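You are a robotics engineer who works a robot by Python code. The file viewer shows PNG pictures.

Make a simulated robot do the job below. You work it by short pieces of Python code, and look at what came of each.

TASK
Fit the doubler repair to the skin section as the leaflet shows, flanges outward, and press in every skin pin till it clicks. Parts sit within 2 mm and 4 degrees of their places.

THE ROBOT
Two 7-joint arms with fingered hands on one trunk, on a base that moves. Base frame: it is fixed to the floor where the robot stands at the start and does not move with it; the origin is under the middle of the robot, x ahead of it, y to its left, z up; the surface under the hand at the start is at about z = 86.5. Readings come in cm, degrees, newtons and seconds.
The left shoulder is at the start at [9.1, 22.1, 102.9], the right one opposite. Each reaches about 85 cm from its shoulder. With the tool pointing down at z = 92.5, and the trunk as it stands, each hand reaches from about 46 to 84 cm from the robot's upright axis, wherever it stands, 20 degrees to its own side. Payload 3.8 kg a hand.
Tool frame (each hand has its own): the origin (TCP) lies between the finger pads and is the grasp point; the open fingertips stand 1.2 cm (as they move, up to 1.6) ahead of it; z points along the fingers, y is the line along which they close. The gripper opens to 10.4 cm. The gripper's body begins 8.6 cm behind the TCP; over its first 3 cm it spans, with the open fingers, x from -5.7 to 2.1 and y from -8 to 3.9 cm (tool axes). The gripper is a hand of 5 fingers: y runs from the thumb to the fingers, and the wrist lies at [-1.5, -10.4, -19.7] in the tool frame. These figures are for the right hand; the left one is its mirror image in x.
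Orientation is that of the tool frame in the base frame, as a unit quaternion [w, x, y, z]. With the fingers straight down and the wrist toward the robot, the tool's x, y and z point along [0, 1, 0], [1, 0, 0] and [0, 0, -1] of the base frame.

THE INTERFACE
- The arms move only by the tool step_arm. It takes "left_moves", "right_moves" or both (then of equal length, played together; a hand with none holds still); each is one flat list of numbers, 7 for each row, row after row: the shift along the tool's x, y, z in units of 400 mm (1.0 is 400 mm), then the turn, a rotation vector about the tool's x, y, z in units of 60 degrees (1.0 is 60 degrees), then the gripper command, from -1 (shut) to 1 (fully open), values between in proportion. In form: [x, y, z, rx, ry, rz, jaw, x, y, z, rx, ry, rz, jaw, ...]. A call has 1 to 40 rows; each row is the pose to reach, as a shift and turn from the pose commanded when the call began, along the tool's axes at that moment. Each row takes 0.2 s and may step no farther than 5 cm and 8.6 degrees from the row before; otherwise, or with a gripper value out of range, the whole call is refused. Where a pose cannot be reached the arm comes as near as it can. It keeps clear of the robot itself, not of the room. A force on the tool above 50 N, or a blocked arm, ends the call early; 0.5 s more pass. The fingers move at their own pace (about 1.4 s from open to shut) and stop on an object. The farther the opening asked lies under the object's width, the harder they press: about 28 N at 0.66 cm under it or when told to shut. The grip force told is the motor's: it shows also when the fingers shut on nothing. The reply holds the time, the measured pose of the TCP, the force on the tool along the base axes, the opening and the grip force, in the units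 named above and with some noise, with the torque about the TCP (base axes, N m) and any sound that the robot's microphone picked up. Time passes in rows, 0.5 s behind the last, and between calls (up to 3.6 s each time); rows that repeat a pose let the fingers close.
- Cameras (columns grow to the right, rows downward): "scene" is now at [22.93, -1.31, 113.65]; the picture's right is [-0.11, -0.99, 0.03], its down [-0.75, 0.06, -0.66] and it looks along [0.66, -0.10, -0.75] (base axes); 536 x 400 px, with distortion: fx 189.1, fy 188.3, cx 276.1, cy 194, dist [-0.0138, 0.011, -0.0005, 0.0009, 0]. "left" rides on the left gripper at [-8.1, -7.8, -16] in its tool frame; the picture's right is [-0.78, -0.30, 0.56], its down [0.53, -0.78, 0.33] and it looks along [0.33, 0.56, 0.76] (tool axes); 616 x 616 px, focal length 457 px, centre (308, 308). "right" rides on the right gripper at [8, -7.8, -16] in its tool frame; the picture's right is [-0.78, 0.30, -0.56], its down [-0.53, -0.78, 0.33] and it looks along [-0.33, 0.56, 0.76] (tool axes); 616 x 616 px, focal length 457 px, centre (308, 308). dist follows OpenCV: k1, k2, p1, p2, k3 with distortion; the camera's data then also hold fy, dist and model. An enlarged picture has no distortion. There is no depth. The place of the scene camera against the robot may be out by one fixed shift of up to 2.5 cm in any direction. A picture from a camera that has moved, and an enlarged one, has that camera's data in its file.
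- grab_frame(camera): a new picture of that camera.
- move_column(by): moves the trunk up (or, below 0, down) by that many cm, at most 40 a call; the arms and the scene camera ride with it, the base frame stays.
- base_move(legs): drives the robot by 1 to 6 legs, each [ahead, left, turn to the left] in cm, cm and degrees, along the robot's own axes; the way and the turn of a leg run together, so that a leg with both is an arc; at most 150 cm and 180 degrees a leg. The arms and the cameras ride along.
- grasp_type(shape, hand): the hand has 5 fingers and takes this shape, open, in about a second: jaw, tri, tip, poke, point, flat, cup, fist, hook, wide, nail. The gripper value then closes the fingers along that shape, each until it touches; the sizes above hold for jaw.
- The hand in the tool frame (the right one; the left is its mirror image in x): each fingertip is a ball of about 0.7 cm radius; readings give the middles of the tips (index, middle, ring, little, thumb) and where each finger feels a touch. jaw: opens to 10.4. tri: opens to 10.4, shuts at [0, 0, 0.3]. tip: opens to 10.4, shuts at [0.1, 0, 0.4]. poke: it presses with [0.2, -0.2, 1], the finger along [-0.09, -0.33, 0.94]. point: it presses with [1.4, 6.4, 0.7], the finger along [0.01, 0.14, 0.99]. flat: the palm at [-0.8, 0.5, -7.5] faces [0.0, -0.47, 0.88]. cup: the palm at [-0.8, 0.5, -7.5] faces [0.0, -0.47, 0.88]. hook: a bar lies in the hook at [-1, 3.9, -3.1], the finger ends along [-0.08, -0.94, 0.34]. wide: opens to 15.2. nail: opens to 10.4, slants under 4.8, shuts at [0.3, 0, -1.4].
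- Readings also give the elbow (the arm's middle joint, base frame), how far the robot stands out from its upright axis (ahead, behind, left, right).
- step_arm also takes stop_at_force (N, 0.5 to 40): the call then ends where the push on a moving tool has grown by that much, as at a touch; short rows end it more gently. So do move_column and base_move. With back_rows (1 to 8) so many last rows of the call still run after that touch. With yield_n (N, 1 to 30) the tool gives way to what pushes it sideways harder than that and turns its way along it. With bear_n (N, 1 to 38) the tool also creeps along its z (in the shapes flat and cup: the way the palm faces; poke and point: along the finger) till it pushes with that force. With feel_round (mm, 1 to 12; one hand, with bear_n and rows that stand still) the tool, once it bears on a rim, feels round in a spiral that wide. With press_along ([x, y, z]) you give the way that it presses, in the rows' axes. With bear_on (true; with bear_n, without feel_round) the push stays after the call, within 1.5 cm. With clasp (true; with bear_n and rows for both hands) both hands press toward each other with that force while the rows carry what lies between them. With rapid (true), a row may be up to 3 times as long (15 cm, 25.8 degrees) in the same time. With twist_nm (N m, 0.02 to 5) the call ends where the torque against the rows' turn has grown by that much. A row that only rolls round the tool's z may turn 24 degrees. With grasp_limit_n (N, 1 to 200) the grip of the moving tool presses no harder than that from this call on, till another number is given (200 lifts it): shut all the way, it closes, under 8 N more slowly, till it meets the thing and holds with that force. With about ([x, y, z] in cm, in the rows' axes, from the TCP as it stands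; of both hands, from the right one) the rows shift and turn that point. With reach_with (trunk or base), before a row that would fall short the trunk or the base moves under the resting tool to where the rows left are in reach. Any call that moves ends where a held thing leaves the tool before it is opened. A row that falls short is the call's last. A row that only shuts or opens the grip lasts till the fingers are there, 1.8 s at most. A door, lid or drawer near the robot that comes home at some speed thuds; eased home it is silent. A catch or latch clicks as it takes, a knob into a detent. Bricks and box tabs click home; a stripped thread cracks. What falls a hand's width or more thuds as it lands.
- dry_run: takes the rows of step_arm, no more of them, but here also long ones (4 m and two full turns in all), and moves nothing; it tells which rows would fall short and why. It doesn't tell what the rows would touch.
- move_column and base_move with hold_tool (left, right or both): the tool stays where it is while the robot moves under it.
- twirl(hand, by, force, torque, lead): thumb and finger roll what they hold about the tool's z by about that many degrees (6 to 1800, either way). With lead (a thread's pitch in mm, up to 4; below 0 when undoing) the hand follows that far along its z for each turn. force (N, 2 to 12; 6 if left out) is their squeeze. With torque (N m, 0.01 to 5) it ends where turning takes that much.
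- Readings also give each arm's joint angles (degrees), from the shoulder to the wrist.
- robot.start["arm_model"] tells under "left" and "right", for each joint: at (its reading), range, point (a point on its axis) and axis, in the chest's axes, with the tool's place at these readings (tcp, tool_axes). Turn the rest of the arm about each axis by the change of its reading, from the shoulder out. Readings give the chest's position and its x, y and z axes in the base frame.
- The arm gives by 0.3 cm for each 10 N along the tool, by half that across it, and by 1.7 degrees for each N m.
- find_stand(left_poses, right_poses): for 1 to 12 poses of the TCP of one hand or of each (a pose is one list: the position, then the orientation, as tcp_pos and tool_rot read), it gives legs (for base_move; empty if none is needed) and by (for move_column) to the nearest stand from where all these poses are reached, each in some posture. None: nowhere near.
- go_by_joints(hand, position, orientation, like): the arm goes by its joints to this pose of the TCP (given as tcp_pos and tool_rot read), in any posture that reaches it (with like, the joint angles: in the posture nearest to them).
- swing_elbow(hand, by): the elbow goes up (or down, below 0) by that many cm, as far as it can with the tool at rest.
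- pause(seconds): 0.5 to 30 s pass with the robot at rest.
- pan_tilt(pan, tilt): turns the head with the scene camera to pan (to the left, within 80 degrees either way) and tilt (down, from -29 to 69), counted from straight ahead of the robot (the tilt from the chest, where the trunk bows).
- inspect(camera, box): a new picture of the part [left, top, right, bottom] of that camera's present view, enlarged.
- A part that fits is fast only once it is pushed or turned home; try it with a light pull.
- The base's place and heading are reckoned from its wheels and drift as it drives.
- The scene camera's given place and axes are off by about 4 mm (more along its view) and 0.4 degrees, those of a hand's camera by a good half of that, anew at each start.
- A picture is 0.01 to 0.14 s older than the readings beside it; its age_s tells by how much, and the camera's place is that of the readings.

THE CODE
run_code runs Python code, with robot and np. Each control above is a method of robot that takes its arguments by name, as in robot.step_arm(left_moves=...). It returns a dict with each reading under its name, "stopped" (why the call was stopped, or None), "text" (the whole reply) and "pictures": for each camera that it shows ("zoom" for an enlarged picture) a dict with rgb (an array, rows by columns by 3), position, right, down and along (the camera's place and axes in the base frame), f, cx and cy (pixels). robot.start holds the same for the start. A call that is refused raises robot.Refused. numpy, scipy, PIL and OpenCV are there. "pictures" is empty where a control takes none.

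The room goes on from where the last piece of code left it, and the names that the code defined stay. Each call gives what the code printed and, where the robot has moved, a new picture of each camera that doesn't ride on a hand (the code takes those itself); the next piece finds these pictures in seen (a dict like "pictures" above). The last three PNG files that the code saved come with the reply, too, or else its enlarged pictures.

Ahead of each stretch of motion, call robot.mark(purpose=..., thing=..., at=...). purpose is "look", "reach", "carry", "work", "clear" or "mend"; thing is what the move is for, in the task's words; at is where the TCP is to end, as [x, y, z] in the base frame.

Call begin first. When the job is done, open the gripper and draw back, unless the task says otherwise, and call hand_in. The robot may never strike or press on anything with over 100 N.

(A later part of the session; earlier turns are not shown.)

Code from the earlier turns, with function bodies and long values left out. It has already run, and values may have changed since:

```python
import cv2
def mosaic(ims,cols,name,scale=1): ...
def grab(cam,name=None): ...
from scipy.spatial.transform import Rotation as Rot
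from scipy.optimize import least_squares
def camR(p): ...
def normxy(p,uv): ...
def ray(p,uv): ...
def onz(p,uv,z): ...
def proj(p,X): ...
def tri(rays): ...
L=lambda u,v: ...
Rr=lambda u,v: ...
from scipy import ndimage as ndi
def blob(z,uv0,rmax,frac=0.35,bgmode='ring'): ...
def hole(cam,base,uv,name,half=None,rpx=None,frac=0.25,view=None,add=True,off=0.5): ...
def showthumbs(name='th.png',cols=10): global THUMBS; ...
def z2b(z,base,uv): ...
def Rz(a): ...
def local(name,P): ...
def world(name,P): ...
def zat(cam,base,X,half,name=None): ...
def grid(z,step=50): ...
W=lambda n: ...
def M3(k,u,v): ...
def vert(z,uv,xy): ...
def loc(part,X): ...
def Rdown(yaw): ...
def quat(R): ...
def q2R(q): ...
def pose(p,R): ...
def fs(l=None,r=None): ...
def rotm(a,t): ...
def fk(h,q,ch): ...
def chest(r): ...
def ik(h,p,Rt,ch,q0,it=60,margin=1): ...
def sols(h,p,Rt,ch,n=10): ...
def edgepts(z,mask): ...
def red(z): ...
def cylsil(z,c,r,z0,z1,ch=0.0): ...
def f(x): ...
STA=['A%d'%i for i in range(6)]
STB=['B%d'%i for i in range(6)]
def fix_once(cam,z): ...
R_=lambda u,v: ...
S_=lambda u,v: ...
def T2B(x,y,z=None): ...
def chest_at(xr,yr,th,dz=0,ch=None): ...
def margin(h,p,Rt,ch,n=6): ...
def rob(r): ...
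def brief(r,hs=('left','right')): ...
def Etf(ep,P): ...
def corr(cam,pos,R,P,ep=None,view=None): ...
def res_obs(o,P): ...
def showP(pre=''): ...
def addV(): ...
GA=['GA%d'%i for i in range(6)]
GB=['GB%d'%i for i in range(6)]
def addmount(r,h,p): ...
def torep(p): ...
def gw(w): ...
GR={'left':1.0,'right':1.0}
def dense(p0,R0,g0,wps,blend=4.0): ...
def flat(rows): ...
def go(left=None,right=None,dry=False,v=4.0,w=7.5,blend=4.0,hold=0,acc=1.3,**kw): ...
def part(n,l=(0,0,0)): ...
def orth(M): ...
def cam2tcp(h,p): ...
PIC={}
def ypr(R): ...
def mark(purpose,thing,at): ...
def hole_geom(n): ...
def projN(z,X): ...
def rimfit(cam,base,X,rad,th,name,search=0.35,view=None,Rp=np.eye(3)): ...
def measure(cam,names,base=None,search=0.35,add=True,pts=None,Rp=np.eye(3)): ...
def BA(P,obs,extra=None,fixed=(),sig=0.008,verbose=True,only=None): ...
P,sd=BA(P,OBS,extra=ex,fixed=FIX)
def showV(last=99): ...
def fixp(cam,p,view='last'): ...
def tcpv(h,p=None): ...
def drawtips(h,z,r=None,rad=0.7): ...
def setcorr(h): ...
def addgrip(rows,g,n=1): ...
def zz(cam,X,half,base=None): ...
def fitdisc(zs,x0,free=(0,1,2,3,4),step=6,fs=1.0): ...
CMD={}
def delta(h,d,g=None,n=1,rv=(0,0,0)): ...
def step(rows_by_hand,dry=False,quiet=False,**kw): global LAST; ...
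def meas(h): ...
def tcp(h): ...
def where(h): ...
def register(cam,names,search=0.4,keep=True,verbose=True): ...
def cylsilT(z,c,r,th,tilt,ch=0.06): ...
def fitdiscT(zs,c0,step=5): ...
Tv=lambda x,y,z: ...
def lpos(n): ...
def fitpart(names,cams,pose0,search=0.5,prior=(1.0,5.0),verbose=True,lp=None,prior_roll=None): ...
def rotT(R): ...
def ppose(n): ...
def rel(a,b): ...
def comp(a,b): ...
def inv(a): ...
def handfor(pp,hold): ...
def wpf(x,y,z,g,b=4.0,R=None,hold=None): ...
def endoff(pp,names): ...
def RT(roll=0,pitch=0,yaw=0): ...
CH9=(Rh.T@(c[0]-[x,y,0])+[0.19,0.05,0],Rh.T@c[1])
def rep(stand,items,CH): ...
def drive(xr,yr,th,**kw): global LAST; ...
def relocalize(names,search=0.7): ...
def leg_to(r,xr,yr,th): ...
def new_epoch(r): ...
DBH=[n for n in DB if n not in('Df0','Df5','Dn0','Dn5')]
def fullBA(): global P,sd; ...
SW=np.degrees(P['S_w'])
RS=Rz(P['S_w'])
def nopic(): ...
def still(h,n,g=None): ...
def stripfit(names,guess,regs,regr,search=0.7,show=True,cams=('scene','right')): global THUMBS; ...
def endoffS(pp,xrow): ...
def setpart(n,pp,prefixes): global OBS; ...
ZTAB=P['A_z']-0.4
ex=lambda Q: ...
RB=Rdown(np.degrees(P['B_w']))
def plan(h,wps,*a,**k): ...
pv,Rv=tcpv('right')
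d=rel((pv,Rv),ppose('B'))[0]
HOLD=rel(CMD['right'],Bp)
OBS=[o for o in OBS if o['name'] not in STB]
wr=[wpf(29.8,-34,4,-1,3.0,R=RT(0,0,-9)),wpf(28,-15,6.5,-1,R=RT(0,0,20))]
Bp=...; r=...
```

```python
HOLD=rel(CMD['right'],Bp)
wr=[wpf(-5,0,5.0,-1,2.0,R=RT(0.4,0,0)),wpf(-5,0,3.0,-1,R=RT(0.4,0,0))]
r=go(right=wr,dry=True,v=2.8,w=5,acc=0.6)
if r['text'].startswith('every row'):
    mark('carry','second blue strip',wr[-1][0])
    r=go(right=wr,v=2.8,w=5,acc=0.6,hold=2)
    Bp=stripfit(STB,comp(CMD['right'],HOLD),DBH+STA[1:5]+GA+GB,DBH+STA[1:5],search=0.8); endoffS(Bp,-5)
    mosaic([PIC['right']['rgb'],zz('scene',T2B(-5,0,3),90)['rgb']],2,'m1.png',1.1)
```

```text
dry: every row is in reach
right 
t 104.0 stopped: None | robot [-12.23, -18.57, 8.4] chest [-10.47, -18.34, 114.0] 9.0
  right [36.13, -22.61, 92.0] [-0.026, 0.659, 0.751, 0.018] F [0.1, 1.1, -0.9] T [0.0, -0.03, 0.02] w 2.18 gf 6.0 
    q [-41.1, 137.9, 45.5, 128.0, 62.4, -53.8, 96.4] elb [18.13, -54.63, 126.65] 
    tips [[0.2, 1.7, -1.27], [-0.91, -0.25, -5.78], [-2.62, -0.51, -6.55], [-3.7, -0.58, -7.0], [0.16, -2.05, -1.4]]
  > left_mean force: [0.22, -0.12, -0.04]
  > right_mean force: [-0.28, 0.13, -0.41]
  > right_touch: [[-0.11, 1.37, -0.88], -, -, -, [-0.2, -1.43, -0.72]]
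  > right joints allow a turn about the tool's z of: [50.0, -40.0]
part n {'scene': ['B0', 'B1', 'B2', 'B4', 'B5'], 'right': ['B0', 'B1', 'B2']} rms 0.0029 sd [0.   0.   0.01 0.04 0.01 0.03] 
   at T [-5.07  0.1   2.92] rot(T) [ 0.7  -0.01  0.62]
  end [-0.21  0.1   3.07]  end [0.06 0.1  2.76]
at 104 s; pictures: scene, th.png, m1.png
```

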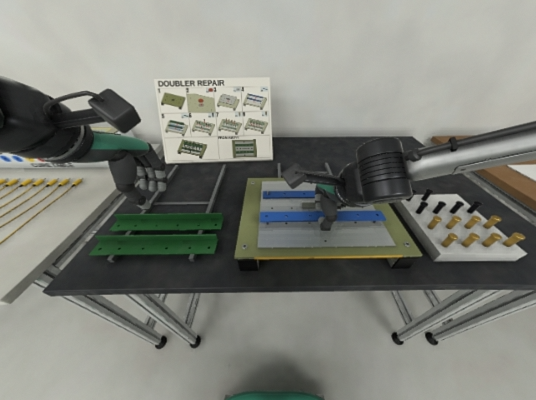

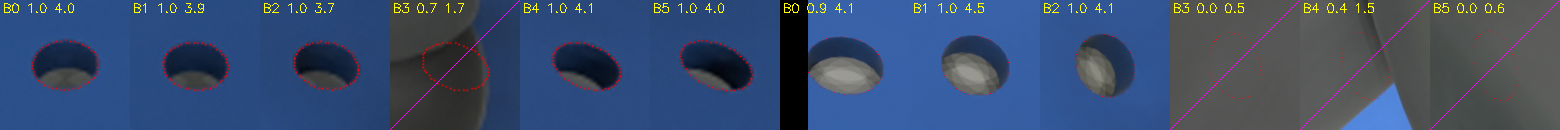

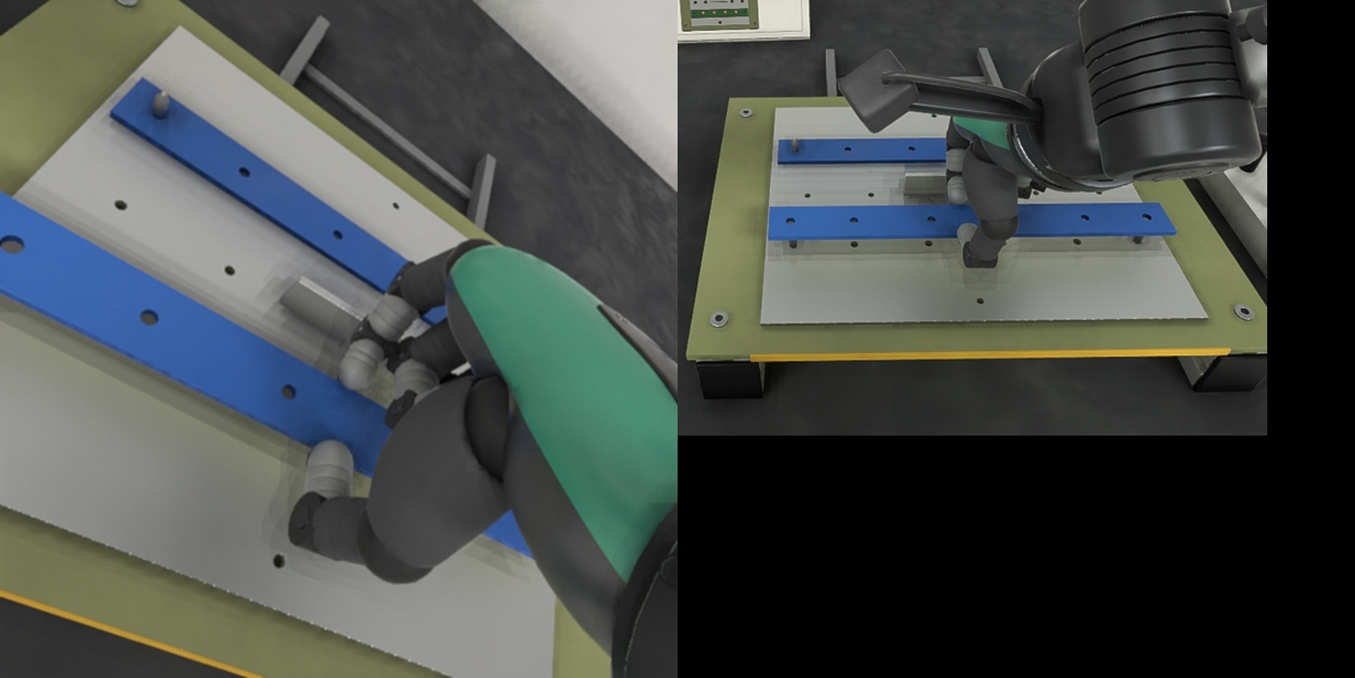

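```python
HOLD=rel(CMD['right'],Bp)
r=go(right=[wpf(-5,0,2.5,-1,R=RT())],v=0.5,w=1,hold=1,quiet=True)
Bp=stripfit(STB,comp(CMD['right'],HOLD),DBH+STA[1:5]+GA+GB,DBH+STA[1:5],search=0.4,show=False); endoffS(Bp,-5)
def maxoff(pp,xrow):
    return max(np.hypot(*(loc('S',pp[0]+pp[1]@[0,y,0])[:2]-[xrow,np.sign(loc('S',pp[0]+pp[1]@[0,y,0])[1])*12.5])) for y in (12.5,-12.5))
if maxoff(Bp,-5)<0.18:
    HOLD=rel(CMD['right'],Bp)
    r=go(right=[wpf(-5,0,2.35,-1,0,R=RT()),wpf(-5,0,1.15,-1,R=RT())],v=0.25,w=1,hold=1,stop_at_force=4.5)
    Bp=stripfit(STB[1:5],comp(CMD['right'],HOLD),DBH+STA[1:5]+GA+GB,DBH+STA[1:5],search=0.6,show=False); endoffS(Bp,-5)
mosaic([zz('scene',T2B(-5,y,1.3),14)['rgb'] for y in (12.5,-12.5)],3,'m1.png',0.9)
```

```text
part n {'scene': ['B0', 'B1', 'B2', 'B4', 'B5'], 'right': ['B0', 'B1', 'B2']} rms 0.0029 sd [0.   0.   0.01 0.04 0.01 0.03] 
   at T [-4.97 -0.04  2.52] rot(T) [ 0.31 -0.    0.19]
  end [-0.01 -0.04  2.59]  end [ 0.07 -0.04  2.45]
t 106.5 stopped: None | robot [-12.23, -18.57, 8.4] chest [-10.45, -18.38, 113.87] 9.0
  right [36.32, -22.83, 90.27] [-0.019, 0.663, 0.748, 0.014] F [-0.4, -1.0, -0.7] T [0.02, 0.02, 0.05] w 2.19 gf 5.9 
    q [-44.0, 138.6, 45.6, 127.6, 59.2, -55.0, 98.2] elb [18.44, -54.01, 125.66] 
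    tips [[0.2, 1.7, -1.27], [-0.91, -0.25, -5.78], [-2.62, -0.51, -6.55], [-3.7, -0.58, -7.0], [0.22, -2.02, -1.5]]
  > right_touch: [[-0.1, 1.34, -0.77], -, -, -, [-0.08, -1.43, -0.66]]
  > right joints allow a turn about the tool's z of: [40.0, -40.0]
part n {'scene': ['B1', 'B2', 'B4'], 'right': ['B1', 'B2']} rms 0.0010 sd [0.01 0.   0.01 0.07 0.01 0.06] 
   at T [-4.98 -0.01  1.17] rot(T) [ 1.24 -0.   -0.04]
  end [ 0.03 -0.01  1.45]  end [ 0.02 -0.    0.9 ]
at 107 s; pictures: scene, m1.png
```

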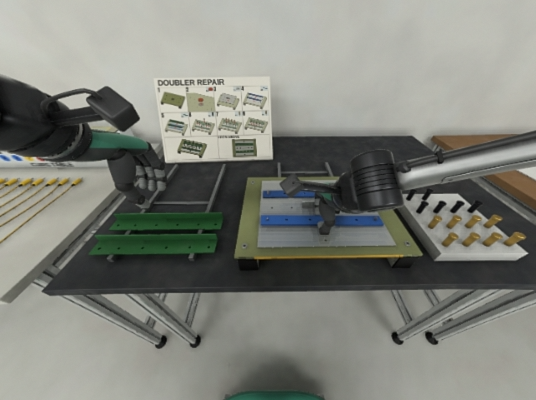

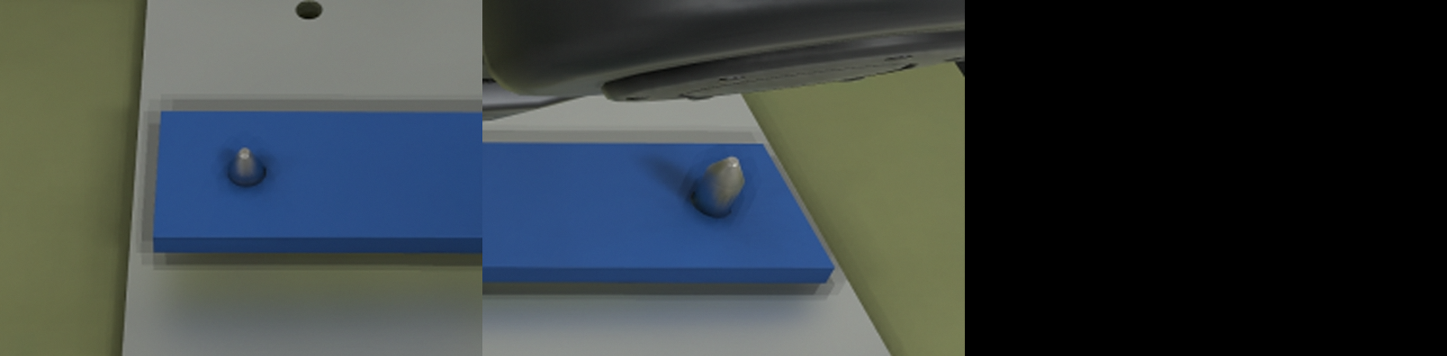

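```python
mark('clear','second blue strip',T2B(-5,0,4))
r=step({'right':np.vstack([still('right',1,gw(2.85))])},quiet=True)
r=go(right=[(CMD['right'][0]+Tv(0.0,0,3.0),CMD['right'][1],gw(3.0))],v=1.5,quiet=True)
Bp=stripfit(STB[1:5],(T2B(-5,0,0.7),RS),DBH+STA[1:5]+GA+GB,DBH+STA[1:5],search=0.5,show=False); endoffS(Bp,-5)
setpart('B',Bp,STB); CMD['right']=tcpv('right')
register('left',GA+GB); THUMBS=[]; CMD['left']=tcpv('left')
RG=Rdown(np.degrees(P['GA_w']))
tl=part('GA',(2.3,0,1.6))
wl=[(tl+[0,0,5],RG,gw(2.8),3),(tl,RG,gw(2.8))]
p,R=CMD['right']
wr=[(p+[0,0,4],Rdown(SW+8),gw(3),3),(T2B(-3,-25,11),Rdown(SW+80),gw(3))]
go(left=wl,right=wr,dry=True); nopic()
```

```text
part n {'scene': ['B1', 'B2', 'B4'], 'right': ['B1']} rms 0.0090 sd [0.01 0.   0.01 0.09 0.01 0.06] 
   at T [-5.09  0.03  0.82] rot(T) [ 0.45 -0.    0.38]
  end [-0.17  0.03  0.92]  end [-0.    0.03  0.72]
left view 71 n 10 rms 0.0024 V [ 0.16 -0.01 -0.04 -0.06 -0.02 -0.05]
dry: every row is in reach
left
at 109 s; pictures: scene, none.png
```

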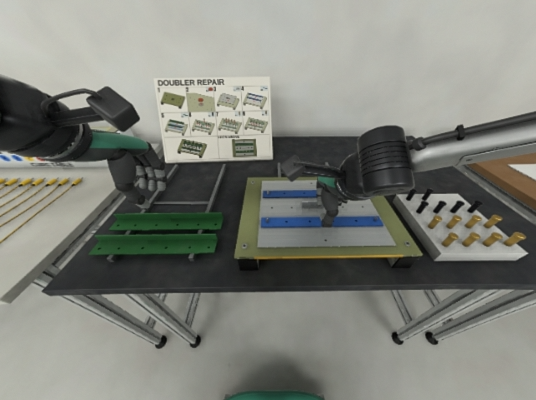

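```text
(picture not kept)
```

```python
THUMBS=[]
register('scene',DBH+STA[1:5]+GA+GB); THUMBS=[]; register('right',DBH+STA[1:5]); 
Bp,ob=fitpart(STB[1:5],['scene','right'],(T2B(-5,0,0.7),RS),search=0.3,prior=(0.3,5),prior_roll=0.01); showthumbs(cols=12); endoffS(Bp,-5)
mosaic([zz('scene',T2B(-5,y,1.0),14)['rgb'] for y in (12.5,-12.5)]+[zz('right',T2B(-5,9,0.7),100)['rgb']],3,'m1.png',0.9)
```

```text
scene view 72 n 20 rms 0.0035 V [-0.   -0.   -0.    0.   -0.01 -0.01]
right view 73 n 3 rms 0.0169 V [-0.42 -0.15 -0.26  0.71  0.17  0.66]
part n {'scene': ['B1', 'B2', 'B4'], 'right': ['B1']} rms 0.0127 sd [0.01 0.01 0.02 0.1  0.01 0.08] 
   at T [-5.07  0.03  0.8 ] rot(T) [ 0.33 -0.    0.28]
  end [-0.13  0.03  0.87]  end [-0.01  0.03  0.73]
at 109 s; pictures: th.png, m1.png
```

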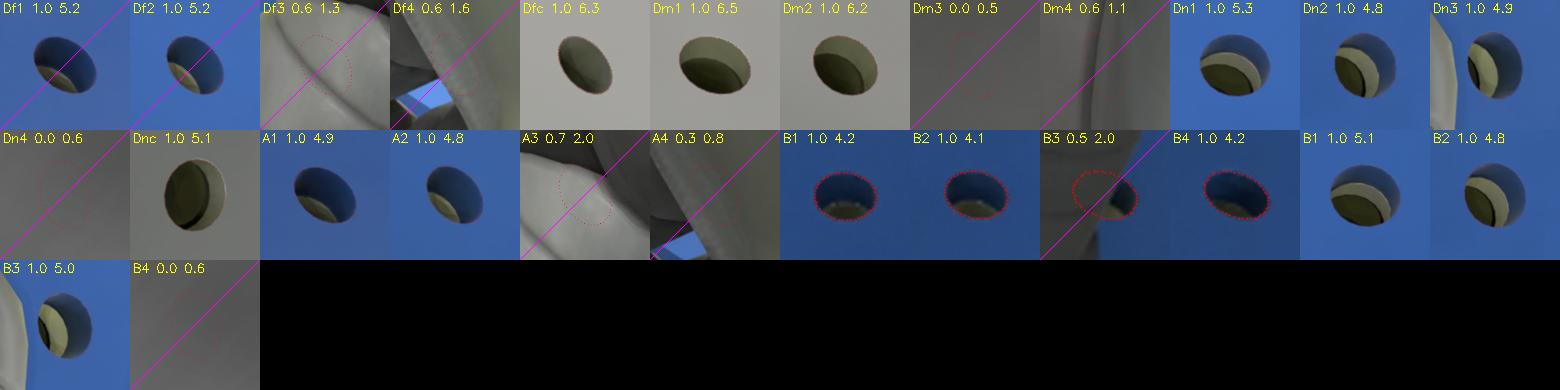

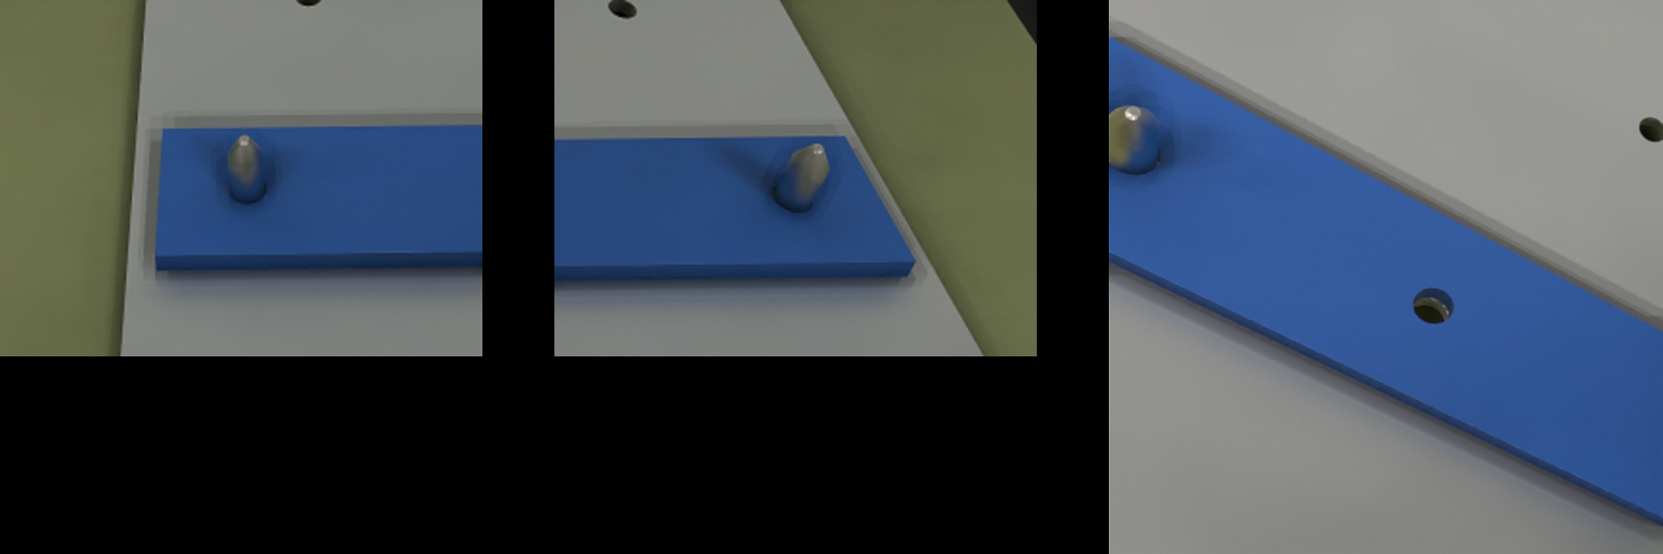

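```python
cov=['Df%d'%i for i in range(1,5)]+['Dn%d'%i for i in range(1,5)]
OBS=[o for o in OBS if not(o['name'] in cov and o['view']>=50)]
DBV=['Dfc','Dnc','Dm1','Dm2','Dm3','Dm4']
register('scene',DBV+STA[1:5]+GA+GB); register('right',DBV+STA[1:5]); THUMBS=[]
Bp,ob=fitpart(STB[1:5],['scene','right'],(T2B(-5,0,0.7),RS),search=0.3,prior=(0.3,5),prior_roll=0.01); THUMBS=[]; endoffS(Bp,-5)
setpart('B',Bp,STB); CMD['right']=tcpv('right')
if abs(loc('S',Bp[0])[2]-0.7)<0.04:
    mark('reach','far green angle',tl)
    r=robot.grasp_type(shape='tri',hand='left'); LAST=r; GR['left']=gw(6)
    p,R=CMD['right']
    wr=[(p+[0,0,4],Rdown(SW+8),gw(3),3),(T2B(-3,-25,11),Rdown(SW+80),gw(3))]
    wl=[(tl+[0,0,5],RG,gw(2.8),3),(tl+[0,0,3],RG,gw(2.8))]
    r=go(left=wl,right=wr)
    register('left',GA+GB); THUMBS=[]; pv,Rv=tcpv('left'); print('tcp in GA',loc('GA',pv),ypr(Rv))
    mosaic([drawtips('left',zat('left',PIC['left'],pv,150)),drawtips('left',zz('scene',pv,26)),grab('right')['rgb']],3,'m1.png',0.9)
```

```text
scene view 74 n 20 rms 0.0035 V [-0.   -0.   -0.    0.   -0.01 -0.01]
right view 75 n 6 rms 0.002 V [-0.14 -0.03  0.02 -0.02  0.03 -0.07]
part n {'scene': ['B1', 'B2', 'B4'], 'right': ['B1', 'B2', 'B3']} rms 0.0027 sd [0.01 0.   0.01 0.07 0.01 0.05] 
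   at T [-4.98 -0.    0.7 ] rot(T) [-0.02 -0.   -0.02]
  end [ 0.02 -0.    0.69]  end [ 0.01 -0.    0.7 ]
t 114.0 stopped: None | robot [-12.23, -18.57, 8.4] chest [-10.69, -18.39, 114.2] 8.8
  left [35.43, 15.42, 91.25] [-0.002, 0.65, 0.76, 0.0] F [0.4, -0.1, -0.2] T [0.02, 0.02, -0.01] w 2.65 gf 0.0 
    q [72.4, 72.5, -65.3, 119.1, 55.4, -68.0, 50.1] elb [-3.21, 32.53, 109.52] 
    tips [[-0.89, 2.12, 0.41], [0.95, 2.14, 0.33], [2.51, -0.83, -5.52], [3.73, -0.78, -6.15], [0.01, -2.11, 0.29]]
  right [42.06, -47.68, 101.25] [0.0, 0.013, 1.0, 0.001] F [-0.6, 0.4, 0.4] T [0.01, -0.02, -0.02] w 3.04 gf 0.0 
    q [-44.4, 110.5, 54.2, 80.9, 137.9, -80.7, -75.6] elb [10.97, -64.31, 119.62] 
    tips [[0.21, 2.27, -1.34], [-0.99, -0.43, -4.72], [-2.6, -0.68, -5.43], [-3.56, -0.77, -6.21], [0.22, -2.29, -1.47]]
  > left joints allow a turn about the tool's z of: [200.0, -130.0]
  > right joints allow a turn about the tool's z of: [240.0, -100.0]
left view 76 n 6 rms 0.002 V [ 0.    0.05  0.04 -0.03 -0.05  0.01]
tcp in GA [2.29 0.02 4.57] (0.02, array([-0.18,  0.18]))
at 114 s; pictures: scene, m1.png
```

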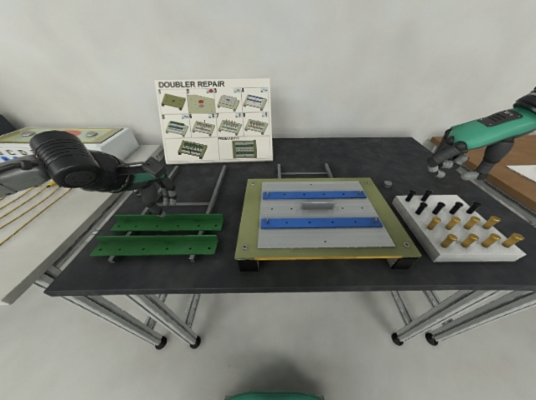

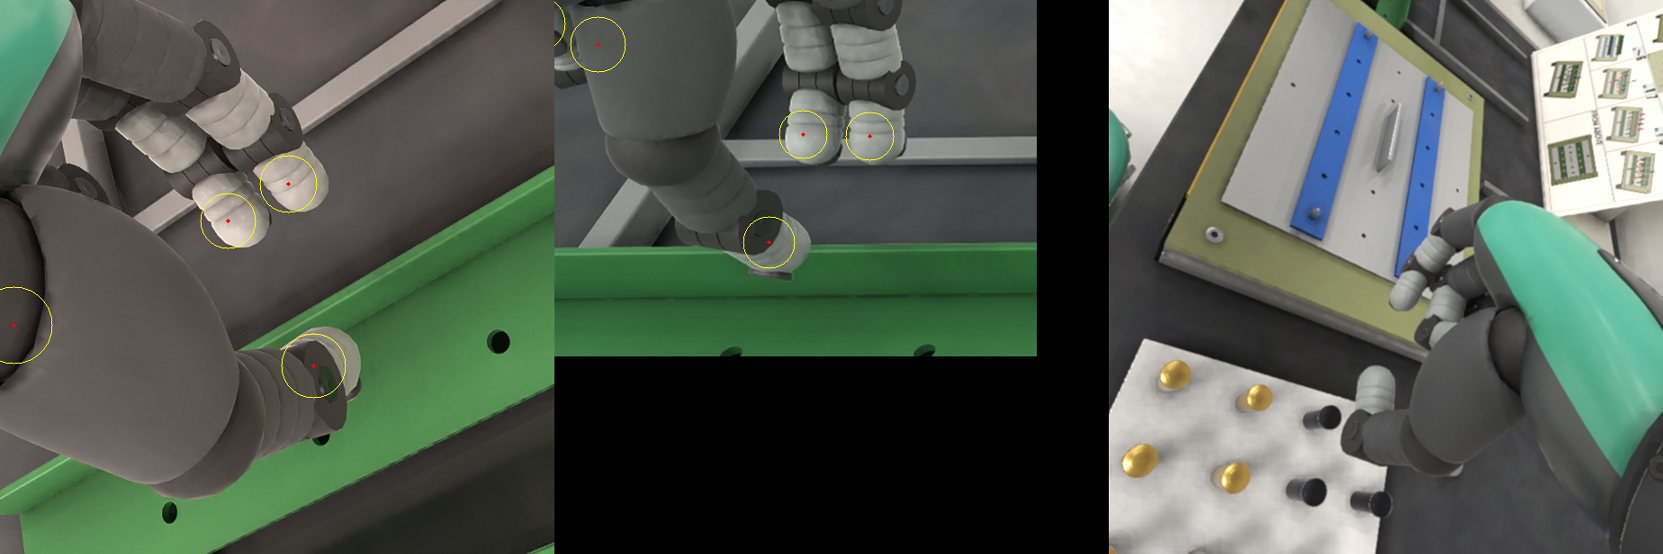

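```python
CMD['left']=(pv,Rv)
rows=plan('left',[(part('GA',(2.3,0.15,1.55)),RG,gw(2.4))],v=1.5); rows=addgrip(rows,-1,2)
r=step({'left':rows},grasp_limit_n=22)
HOLD=rel(CMD['left'],ppose('GA'))
mark('carry','far green angle',T2B(7.3,0,2.6))
p,R=CMD['left']; r=go(left=[(p+[0,0,2.0],R,-1)],v=1.5,hold=2)
def anglefit(names,guess,regs,regl,regr=None,search=0.7,show=True):
    global THUMBS
    register('scene',regs,verbose=False); register('left',regl,search=0.5,verbose=False); cams=['scene','left']
    if regr: register('right',regr,search=0.5,verbose=False); cams.append('right')
    THUMBS=[]
    a,ob=fitpart(names,['scene'],guess,search=search,prior=(0.3,5),prior_roll=0.01,verbose=False); THUMBS=[]
    a,ob=fitpart(names,cams,a,search=0.45,prior=(0.3,5),prior_roll=0.01)
    if show: showthumbs(cols=12)
    THUMBS=[]
    return a
REG=DBV+STA[1:5]+STB[1:5]
Gp=anglefit(GA,comp(CMD['left'],HOLD),REG+GB,GB,search=0.9)
mosaic([zz('left',CMD['left'][0],200)['rgb'],zz('scene',CMD['left'][0],70)['rgb']],2,'m1.png',1.2)
```

```text
t 117.0 stopped: None | robot [-12.23, -18.57, 8.4] chest [-10.67, -18.4, 114.2] 8.8
  left [35.51, 15.39, 88.15] [0.003, 0.65, 0.76, 0.0] F [-0.3, -1.0, 0.1] T [0.03, -0.02, -0.01] w 0.0 gf 22.2 
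    q [68.9, 72.5, -66.8, 118.3, 51.6, -63.7, 51.8] elb [-3.55, 32.34, 108.5] 
    tips [[-1.23, 0.01, 0.3], [0.87, 0.53, 0.28], [2.5, -0.72, -6.19], [3.6, -0.73, -6.81], [0.08, -0.82, 0.17]]
  > left_mean force: [0.12, 0.07, 0.13]
  > left_touch: [[-1.11, -0.36, 0.31], [1.04, 0.1, 0.35], -, -, [0.01, -0.39, 0.26]]
  > right_mean force: [-0.12, -0.18, 0.01]
  > left joints allow a turn about the tool's z of: [200.0, -130.0]
t 118.2 stopped: None | robot [-12.23, -18.57, 8.4] chest [-10.67, -18.4, 114.2] 8.8
  left [35.41, 15.42, 90.21] [0.003, 0.65, 0.76, 0.0] F [-0.6, -0.4, -1.7] T [0.01, -0.05, 0.02] w 0.0 gf 22.3 
    q [70.4, 73.0, -65.2, 119.1, 54.0, -66.0, 50.7] elb [-3.73, 32.37, 109.46] 
    tips [[-0.53, 0.35, 0.47], [0.78, 0.49, 0.3], [2.5, -0.44, -6.58], [3.73, -0.42, -7.05], [0.08, -0.82, 0.17]]
  > left_mean force: [-0.11, 0.17, -1.31]
  > left_touch: [[-0.51, -0.01, 0.47], [0.77, 0.03, 0.26], -, -, [0.14, -0.3, 0.13]]
  > right_mean force: [0.0, -0.17, -0.23]
  > left joints allow a turn about the tool's z of: [200.0, -130.0]
part n {'scene': ['GA0', 'GA1', 'GA2', 'GA3', 'GA4', 'GA5'], 'left': ['GA2', 'GA3']} rms 0.0094 sd [0.01 0.01 0.01 0.03 0.01 0.03] 
   at T [-2.44 38.69 -1.13] rot(T) [ 1.5   0.02 -1.73]
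at 118 s; pictures: scene, th.png, m1.png
```

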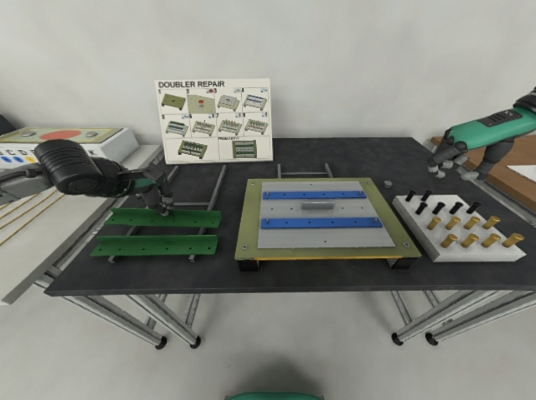

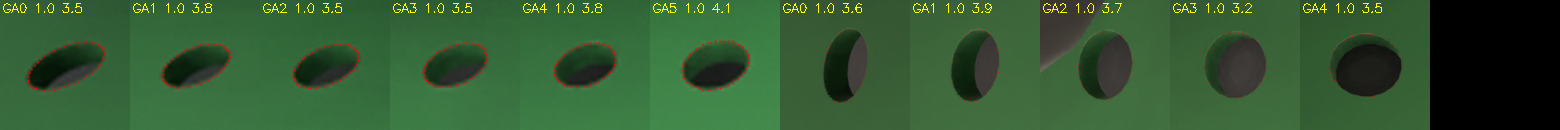

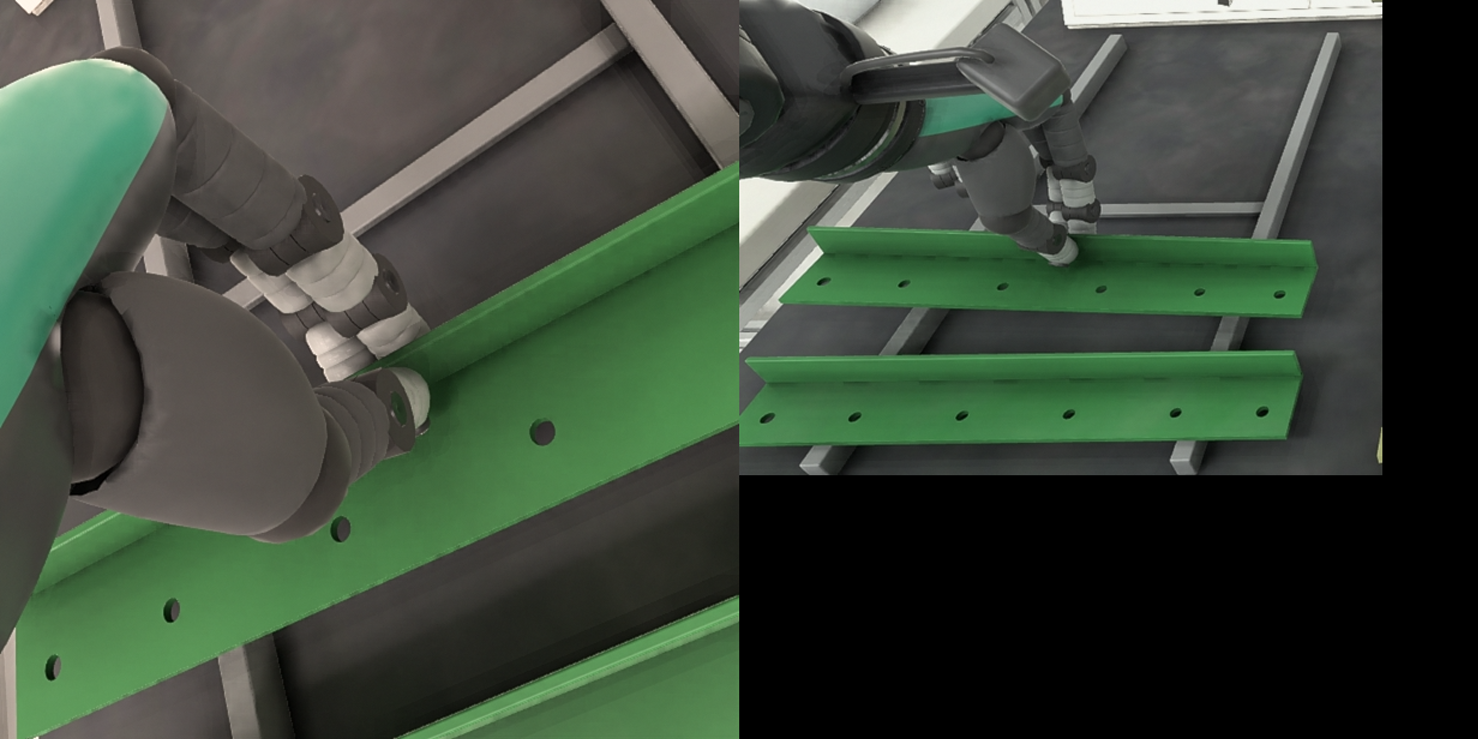

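```python
XS=np.array([[-1.4,0],[-1.4,-0.3],[2.46,-0.3],[2.46,2.0],[2.16,2.0]])
def rollfit(pp,cams,ys=(-11,-9,-6,6,9,11),verbose=True,xs=None):
    xs=XS if xs is None else xs
    data=[]
    for cam in cams:
        for y in ys:
            X=pp[0]+pp[1]@[0.5,y,0.6]; bf=fixp(cam,PIC[cam]); c=camR(bf).T@(X-bf['position']); H,Wd=PIC[cam]['rgb'].shape[:2]
            if c[2]<3: continue
            u,v=proj(bf,X); half=int(bf['f']*4.2/c[2])
            if not(half*0.6<u<Wd-half*0.6 and half*0.6<v<H-half*0.6): continue
            z=zat(cam,PIC[cam],X,half); im=cv2.GaussianBlur(z['rgb'].astype(np.float32),(0,0),1)
            gm=(im[...,1]-im[...,0])/(im.sum(2)+10)
            a,b=projN(z,[X-pp[1][:,1],X+pp[1][:,1]]); t=(b-a)/np.linalg.norm(b-a); n=np.array([-t[1],t[0]]); c0=projN(z,X)[0]
            s=np.arange(-1,1,0.002)*z['f']*4/c[2]; q=(c0+s[:,None]*n-0.5).astype(np.float32)
            prof=cv2.remap(gm,q[None,:,0],q[None,:,1],cv2.INTER_LINEAR,borderValue=0)[0]
            m=prof>0.055; lab,k=ndi.label(ndi.binary_closing(m,iterations=15)); l=lab[len(s)//2]
            if l==0: continue
            idx=np.where(lab==l)[0]; data.append((z,y,c0,n,s[idx[0]],s[idx[-1]],c[2]/z['f'],cam))
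    def f(x,w=False):
        R=pp[1]@Rot.from_euler('y',x[0],degrees=True).as_matrix(); out=[]
        for z,y,c0,n,s0,s1,k,cam in data:
            t=np.array([n[1],-n[0]]); ss=[]
            for e in xs:
                a,b=projN(z,[pp[0]+R@[e[0],y-1,e[1]],pp[0]+R@[e[0],y+1,e[1]]])-c0; lam=-a@t/((b-a)@t); ss.append((a+(b-a)*lam)@n)
            out+=[(min(ss)-s0)*k,(max(ss)-s1)*k]
        return np.array(out)
    s=least_squares(f,[0.],loss='cauchy',f_scale=0.1); s=least_squares(f,s.x,loss='cauchy',f_scale=0.03)
    if verbose: print('roll',s.x.round(2),'res',f(s.x).round(2))
    return pp[0],pp[1]@Rot.from_euler('y',s.x[0],degrees=True).as_matrix()
rollfit(ppose('GB'),['scene'])
G1=rollfit(Gp,['scene']); G2=rollfit(Gp,['left']); nopic()
```

```text
roll [-12.94] res [-0.05 -0.03 -0.08 -0.   -0.06 -0.   -0.04  0.01  0.79  0.02 -0.07  0.02]
roll [0.71] res [ 0.02  0.14  0.02  0.13 -0.    0.13  0.    0.14 -0.    0.13 -0.01  0.14]
roll [-7.86] res [ 0.01 -0.    0.02  1.45  0.01  0.01  0.01  0.54]
at 118 s; pictures: none.png
```

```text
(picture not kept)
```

```python
def overlay(z,pp,y):
    im=z['rgb'].copy(); pts=[(-1.4,0),(-1.4,-0.3),(2.46,-0.3),(2.46,2.0),(2.16,2.0),(2.16,0)]
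    uv=projN(z,[pp[0]+pp[1]@[a,y,b] for a,b in pts])
    cv2.polylines(im,[(uv*16-8).astype(np.int32)],True,(255,0,0),1,cv2.LINE_AA,4); return im
register('right',REG); THUMBS=[]
ims=[]
for pp in (ppose('GB'),Gp):
    for cam,half in (('scene',16),('right',26)):
        ims.append(overlay(zat(cam,PIC[cam],pp[0]+pp[1]@[0.5,-14,0.8],half),pp,-14))
mosaic(ims,2,'m1.png',1.2)
```

```text
right view 79 n 14 rms 0.0022 V [-0.06  0.03  0.04  0.06  0.04 -0.03]
at 118 s; pictures: m1.png
```

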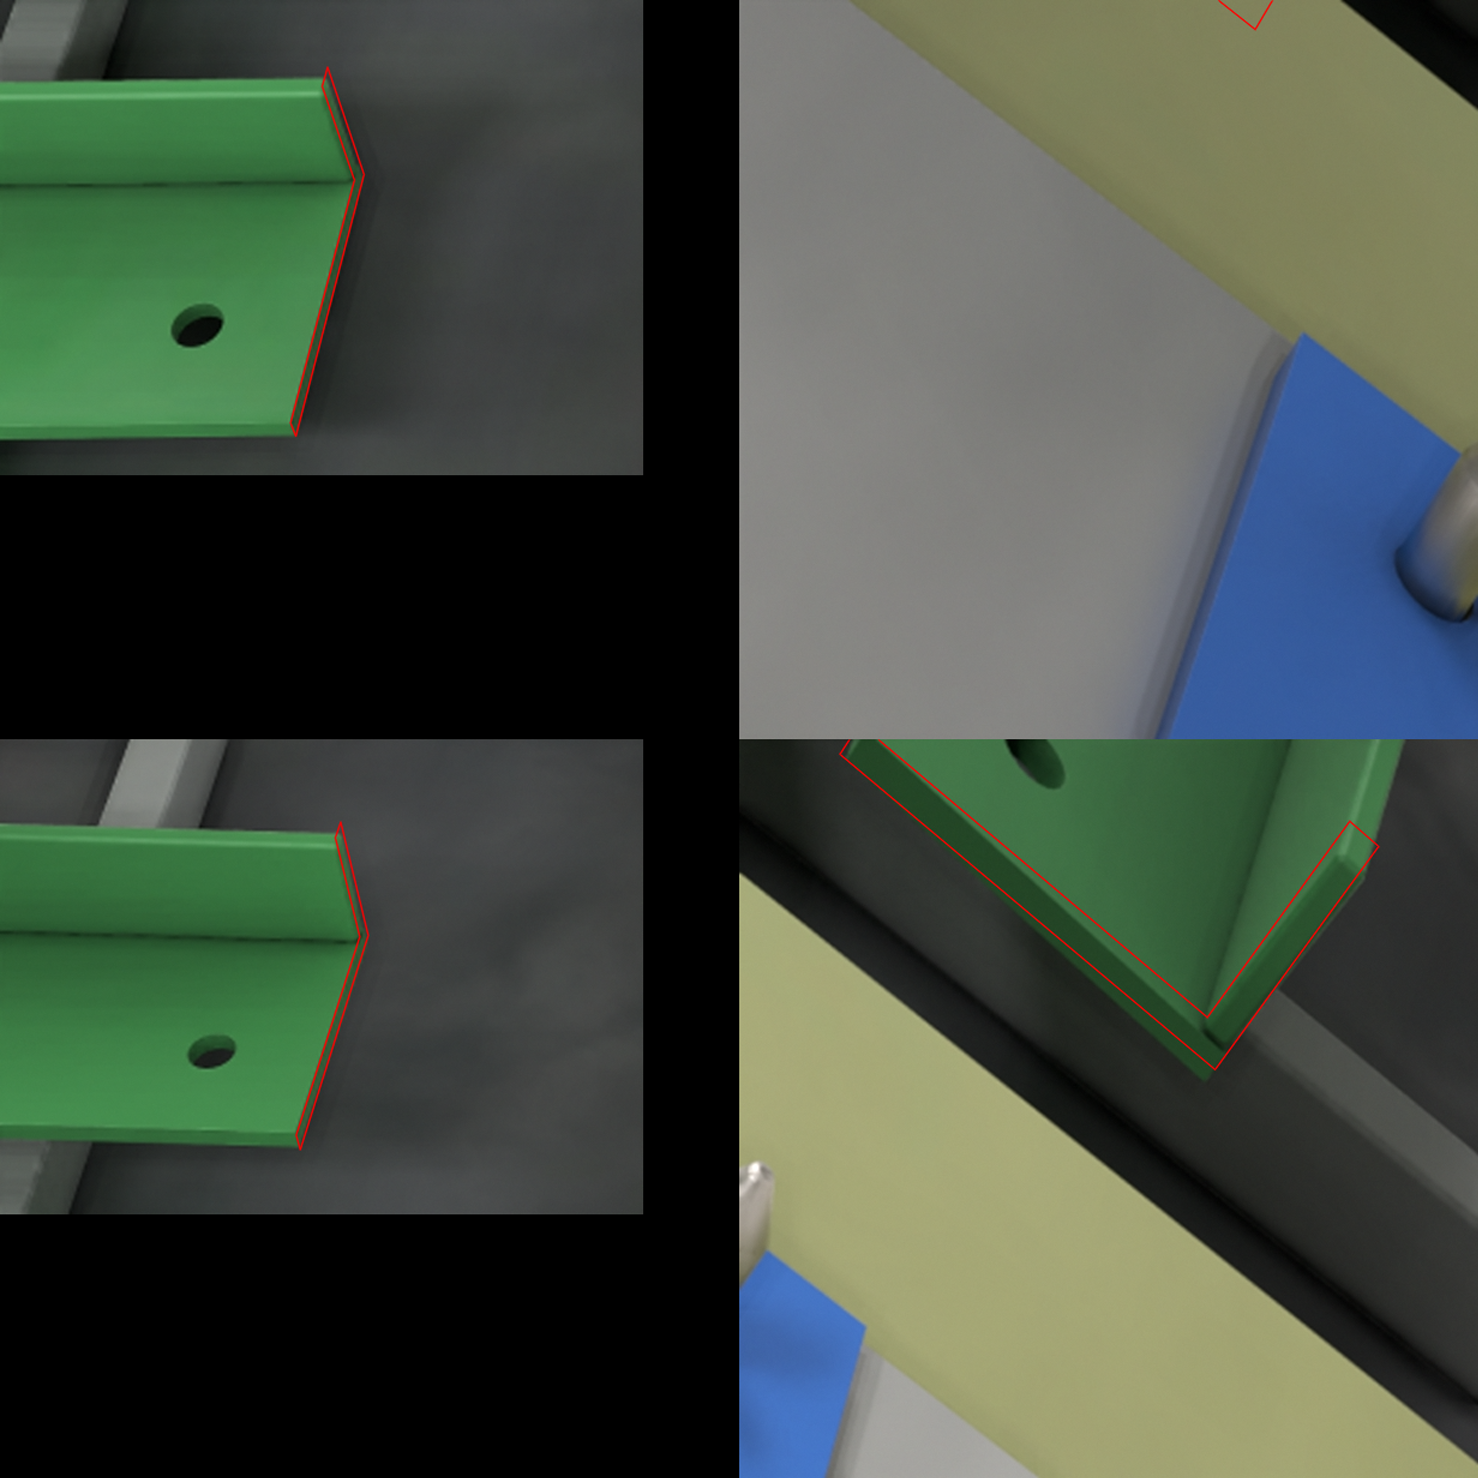

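```python
XS=np.array([[-1.4,0],[-1.4,-0.3],[2.4,-0.3],[2.38,1.88],[2.12,1.88]])
rollfit(ppose('GB'),['scene']); rollfit(Gp,['scene']); rollfit(Gp,['left'])
Gp=(Gp[0],Gp[1]@Rot.from_euler('y',2.5,degrees=True).as_matrix())
OBS=[o for o in OBS if o['name'] not in GA]
HOLD=rel(CMD['left'],Gp)
wl=[wpf(-2,38.5,5.0,-1,4.0,R=RT()),wpf(5,0,5.0,-1,2.0,R=RT()),wpf(5,0,3.0,-1,R=RT())]
r=go(left=wl,dry=True,v=3.2,acc=0.8)
if r['text'].startswith('every row'):
    mark('carry','far green angle',wl[-1][0])
    r=go(left=wl,v=3.2,acc=0.8,hold=2)
    REGf=DBV+STB[1:5]
    Gp=anglefit(GA,comp(CMD['left'],HOLD),REGf+GB,REGf,REGf,search=0.7); endoffS(Gp,5)
    mosaic([PIC['left']['rgb'],zz('scene',T2B(5,0,3),80)['rgb'],overlay(zat('right',PIC['right'],Gp[0]+Gp[1]@[0.5,14,0.8],30),Gp,14)],3,'m1.png',0.9)
```

```text
roll [-1.69] res [ 0.02 -0.1  -0.01 -0.04  0.   -0.04  0.03 -0.02  0.03 -0.02 -0.01 -0.02]
roll [0.32] res [ 0.02  0.    0.02 -0.   -0.01 -0.    0.   -0.   -0.01 -0.   -0.02  0.  ]
roll [-0.62] res [-0.   -0.01  0.    1.45 -0.    0.   -0.    0.52]
dry: every row is in reach
left 
t 122.9 stopped: None | robot [-12.23, -18.57, 8.4] chest [-10.58, -18.43, 113.96] 8.9
  left [48.77, -21.6, 94.57] [0.027, 0.638, 0.769, 0.007] F [-0.3, 0.3, -1.8] T [-0.01, -0.03, -0.03] w 0.0 gf 22.2 
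    q [88.0, 0.4, -75.3, 72.6, 38.1, -85.3, 70.6] elb [18.86, 5.6, 108.6] 
    tips [[-1.11, 0.08, 0.35], [0.78, 0.49, 0.3], [2.5, -0.44, -6.58], [3.73, -0.42, -7.05], [0.08, -0.82, 0.17]]
  > left_mean force: [-0.29, 0.25, -1.05]
  > left_touch: [[-0.92, -0.3, 0.29], [0.87, 0.03, 0.33], -, -, [0.05, -0.4, 0.23]]
  > right_mean force: [0.19, -0.07, -0.15]
  > left joints allow a turn about the tool's z of: [100.0, -50.0]
part n {'scene': ['GA0', 'GA1', 'GA2', 'GA3', 'GA4'], 'left': ['GA2'], 'right': ['GA0', 'GA1', 'GA2', 'GA3', 'GA4']} rms 0.0137 sd [0.   0.   0.   0.02 0.01 0.02] 
   at T [5.08 0.   3.06] rot(T) [-1.19 -0.03 -2.61]
  end [ 0.65 -0.02  2.8 ]  end [-0.49  0.02  3.32]
at 123 s; pictures: scene, th.png, m1.png
```

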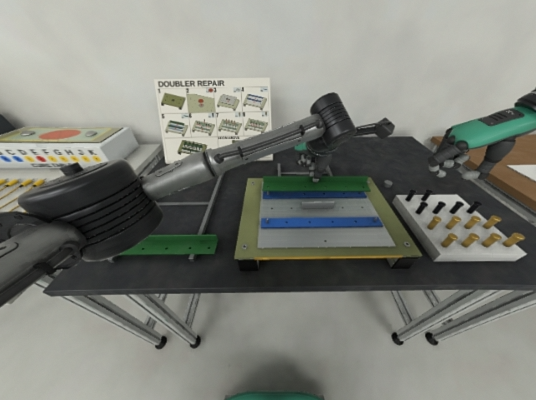

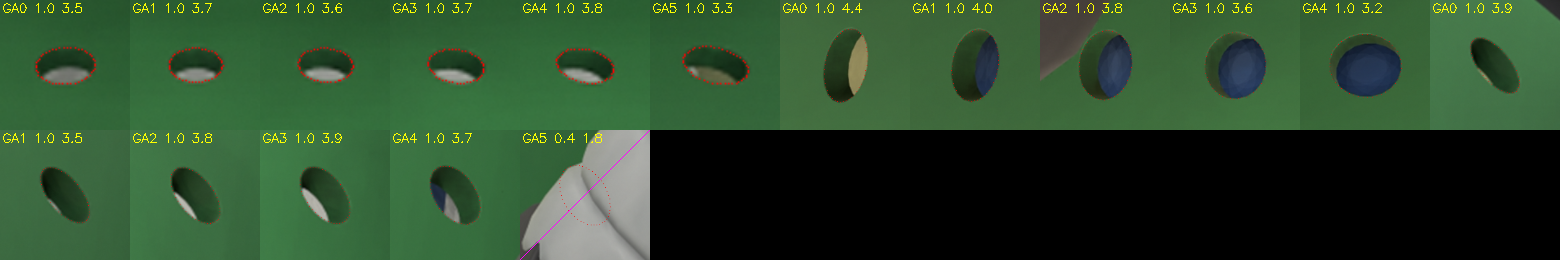

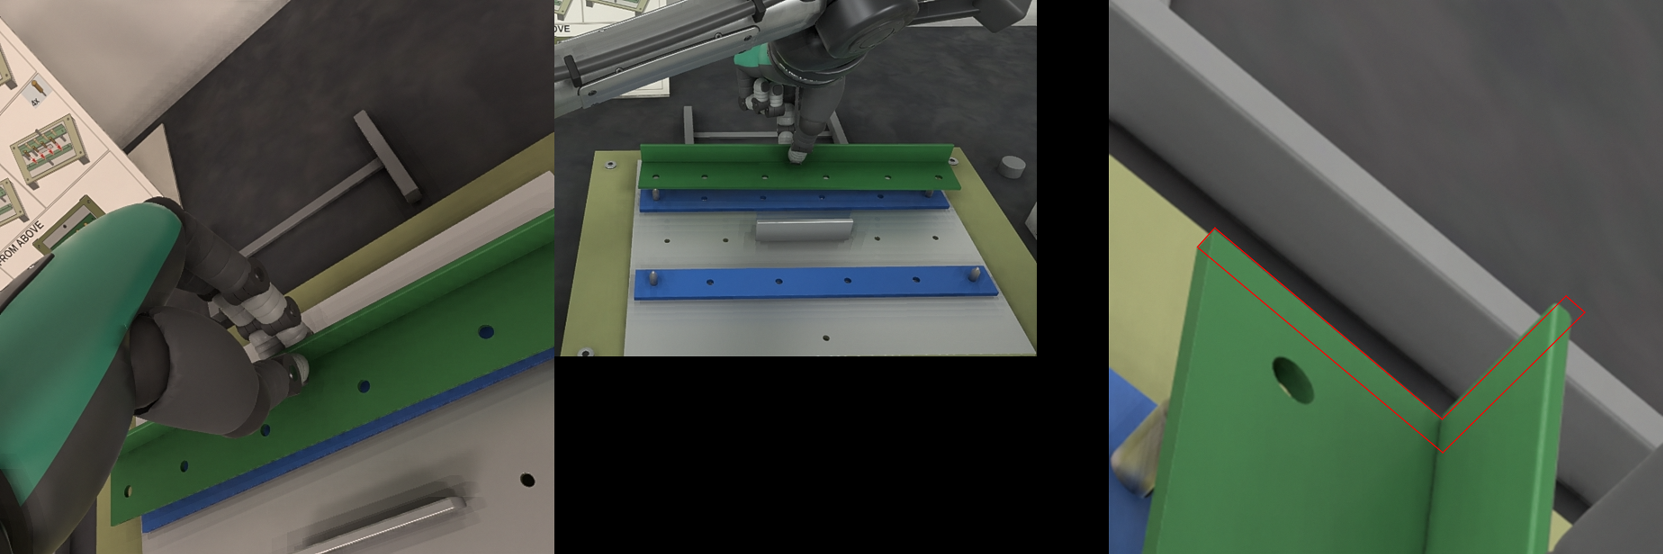

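```python
HOLD=rel(CMD['left'],Gp)
r=go(left=[wpf(5,0,2.9,-1,R=RT())],v=1,w=1.5,hold=3,grasp_limit_n=10)
Gp=anglefit(GA,comp(CMD['left'],HOLD),REGf+GB,REGf,REGf,search=0.9,show=False); endoffS(Gp,5)
for c in ('scene','right','left'):
    a,_=fitpart(GA,[c],Gp,search=0.5,prior=(0.05,5),prior_roll=0.01); THUMBS=[]
nopic()
```

```text
t 124.3 stopped: None | robot [-12.23, -18.57, 8.4] chest [-10.58, -18.44, 113.96] 8.9
  left [48.51, -21.4, 94.4] [0.021, 0.622, 0.783, 0.013] F [0.9, 0.3, -1.2] T [0.03, -0.04, 0.03] w 0.04 gf 9.6 
    q [88.2, -0.8, -75.8, 71.5, 37.3, -87.4, 72.3] elb [18.96, 4.96, 108.51] 
    tips [[-0.9, 0.37, 0.36], [0.95, 0.56, 0.31], [2.5, -0.44, -6.58], [3.73, -0.42, -7.05], [0.11, -0.95, 0.17]]
  > left_mean force: [0.08, 0.16, -1.53]
  > left_touch: [[-0.93, -0.17, 0.44], [0.93, -0.01, 0.36], -, -, [0.02, -0.3, 0.23]]
  > right_mean force: [-0.01, 0.25, 0.14]
  > left joints allow a turn about the tool's z of: [110.0, -40.0]
part n {'scene': ['GA0', 'GA1', 'GA2', 'GA3', 'GA4', 'GA5'], 'left': ['GA0', 'GA1', 'GA2', 'GA3', 'GA4'], 'right': ['GA0', 'GA1', 'GA2', 'GA3', 'GA4']} rms 0.0041 sd [0.   0.   0.   0.02 0.01 0.02] 
   at T [4.95 0.15 2.84] rot(T) [ 1.62 -0.02  1.16]
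  end [-0.3   0.14  3.2 ]  end [0.2  0.16 2.49]
part n {'scene': ['GA0', 'GA1', 'GA2', 'GA3', 'GA4', 'GA5']} rms 0.0020 sd [0.02 0.   0.02 0.07 0.01 0.08] 
   at T [4.95 0.15 2.84] rot(T) [ 1.59 -0.02  1.14]
part n {'right': ['GA0', 'GA1', 'GA2', 'GA3', 'GA4']} rms 0.0007 sd [0.01 0.04 0.03 0.05 0.01 0.04] 
   at T [4.95 0.15 2.84] rot(T) [ 1.62 -0.02  1.15]
part n {'left': ['GA0', 'GA1', 'GA2', 'GA3', 'GA4']} rms 0.0025 sd [0.   0.01 0.01 0.07 0.01 0.03] 
   at T [4.94 0.15 2.86] rot(T) [ 1.56 -0.02  1.14]
at 124 s; pictures: scene, none.png
```

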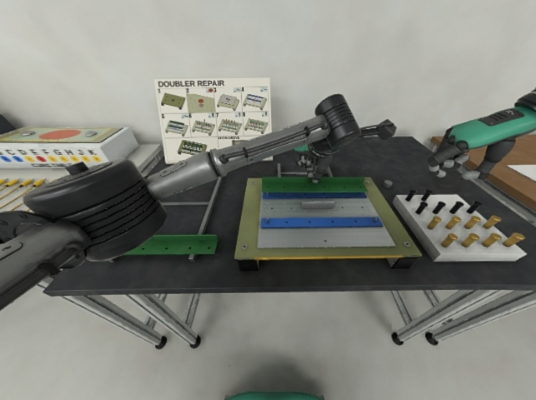

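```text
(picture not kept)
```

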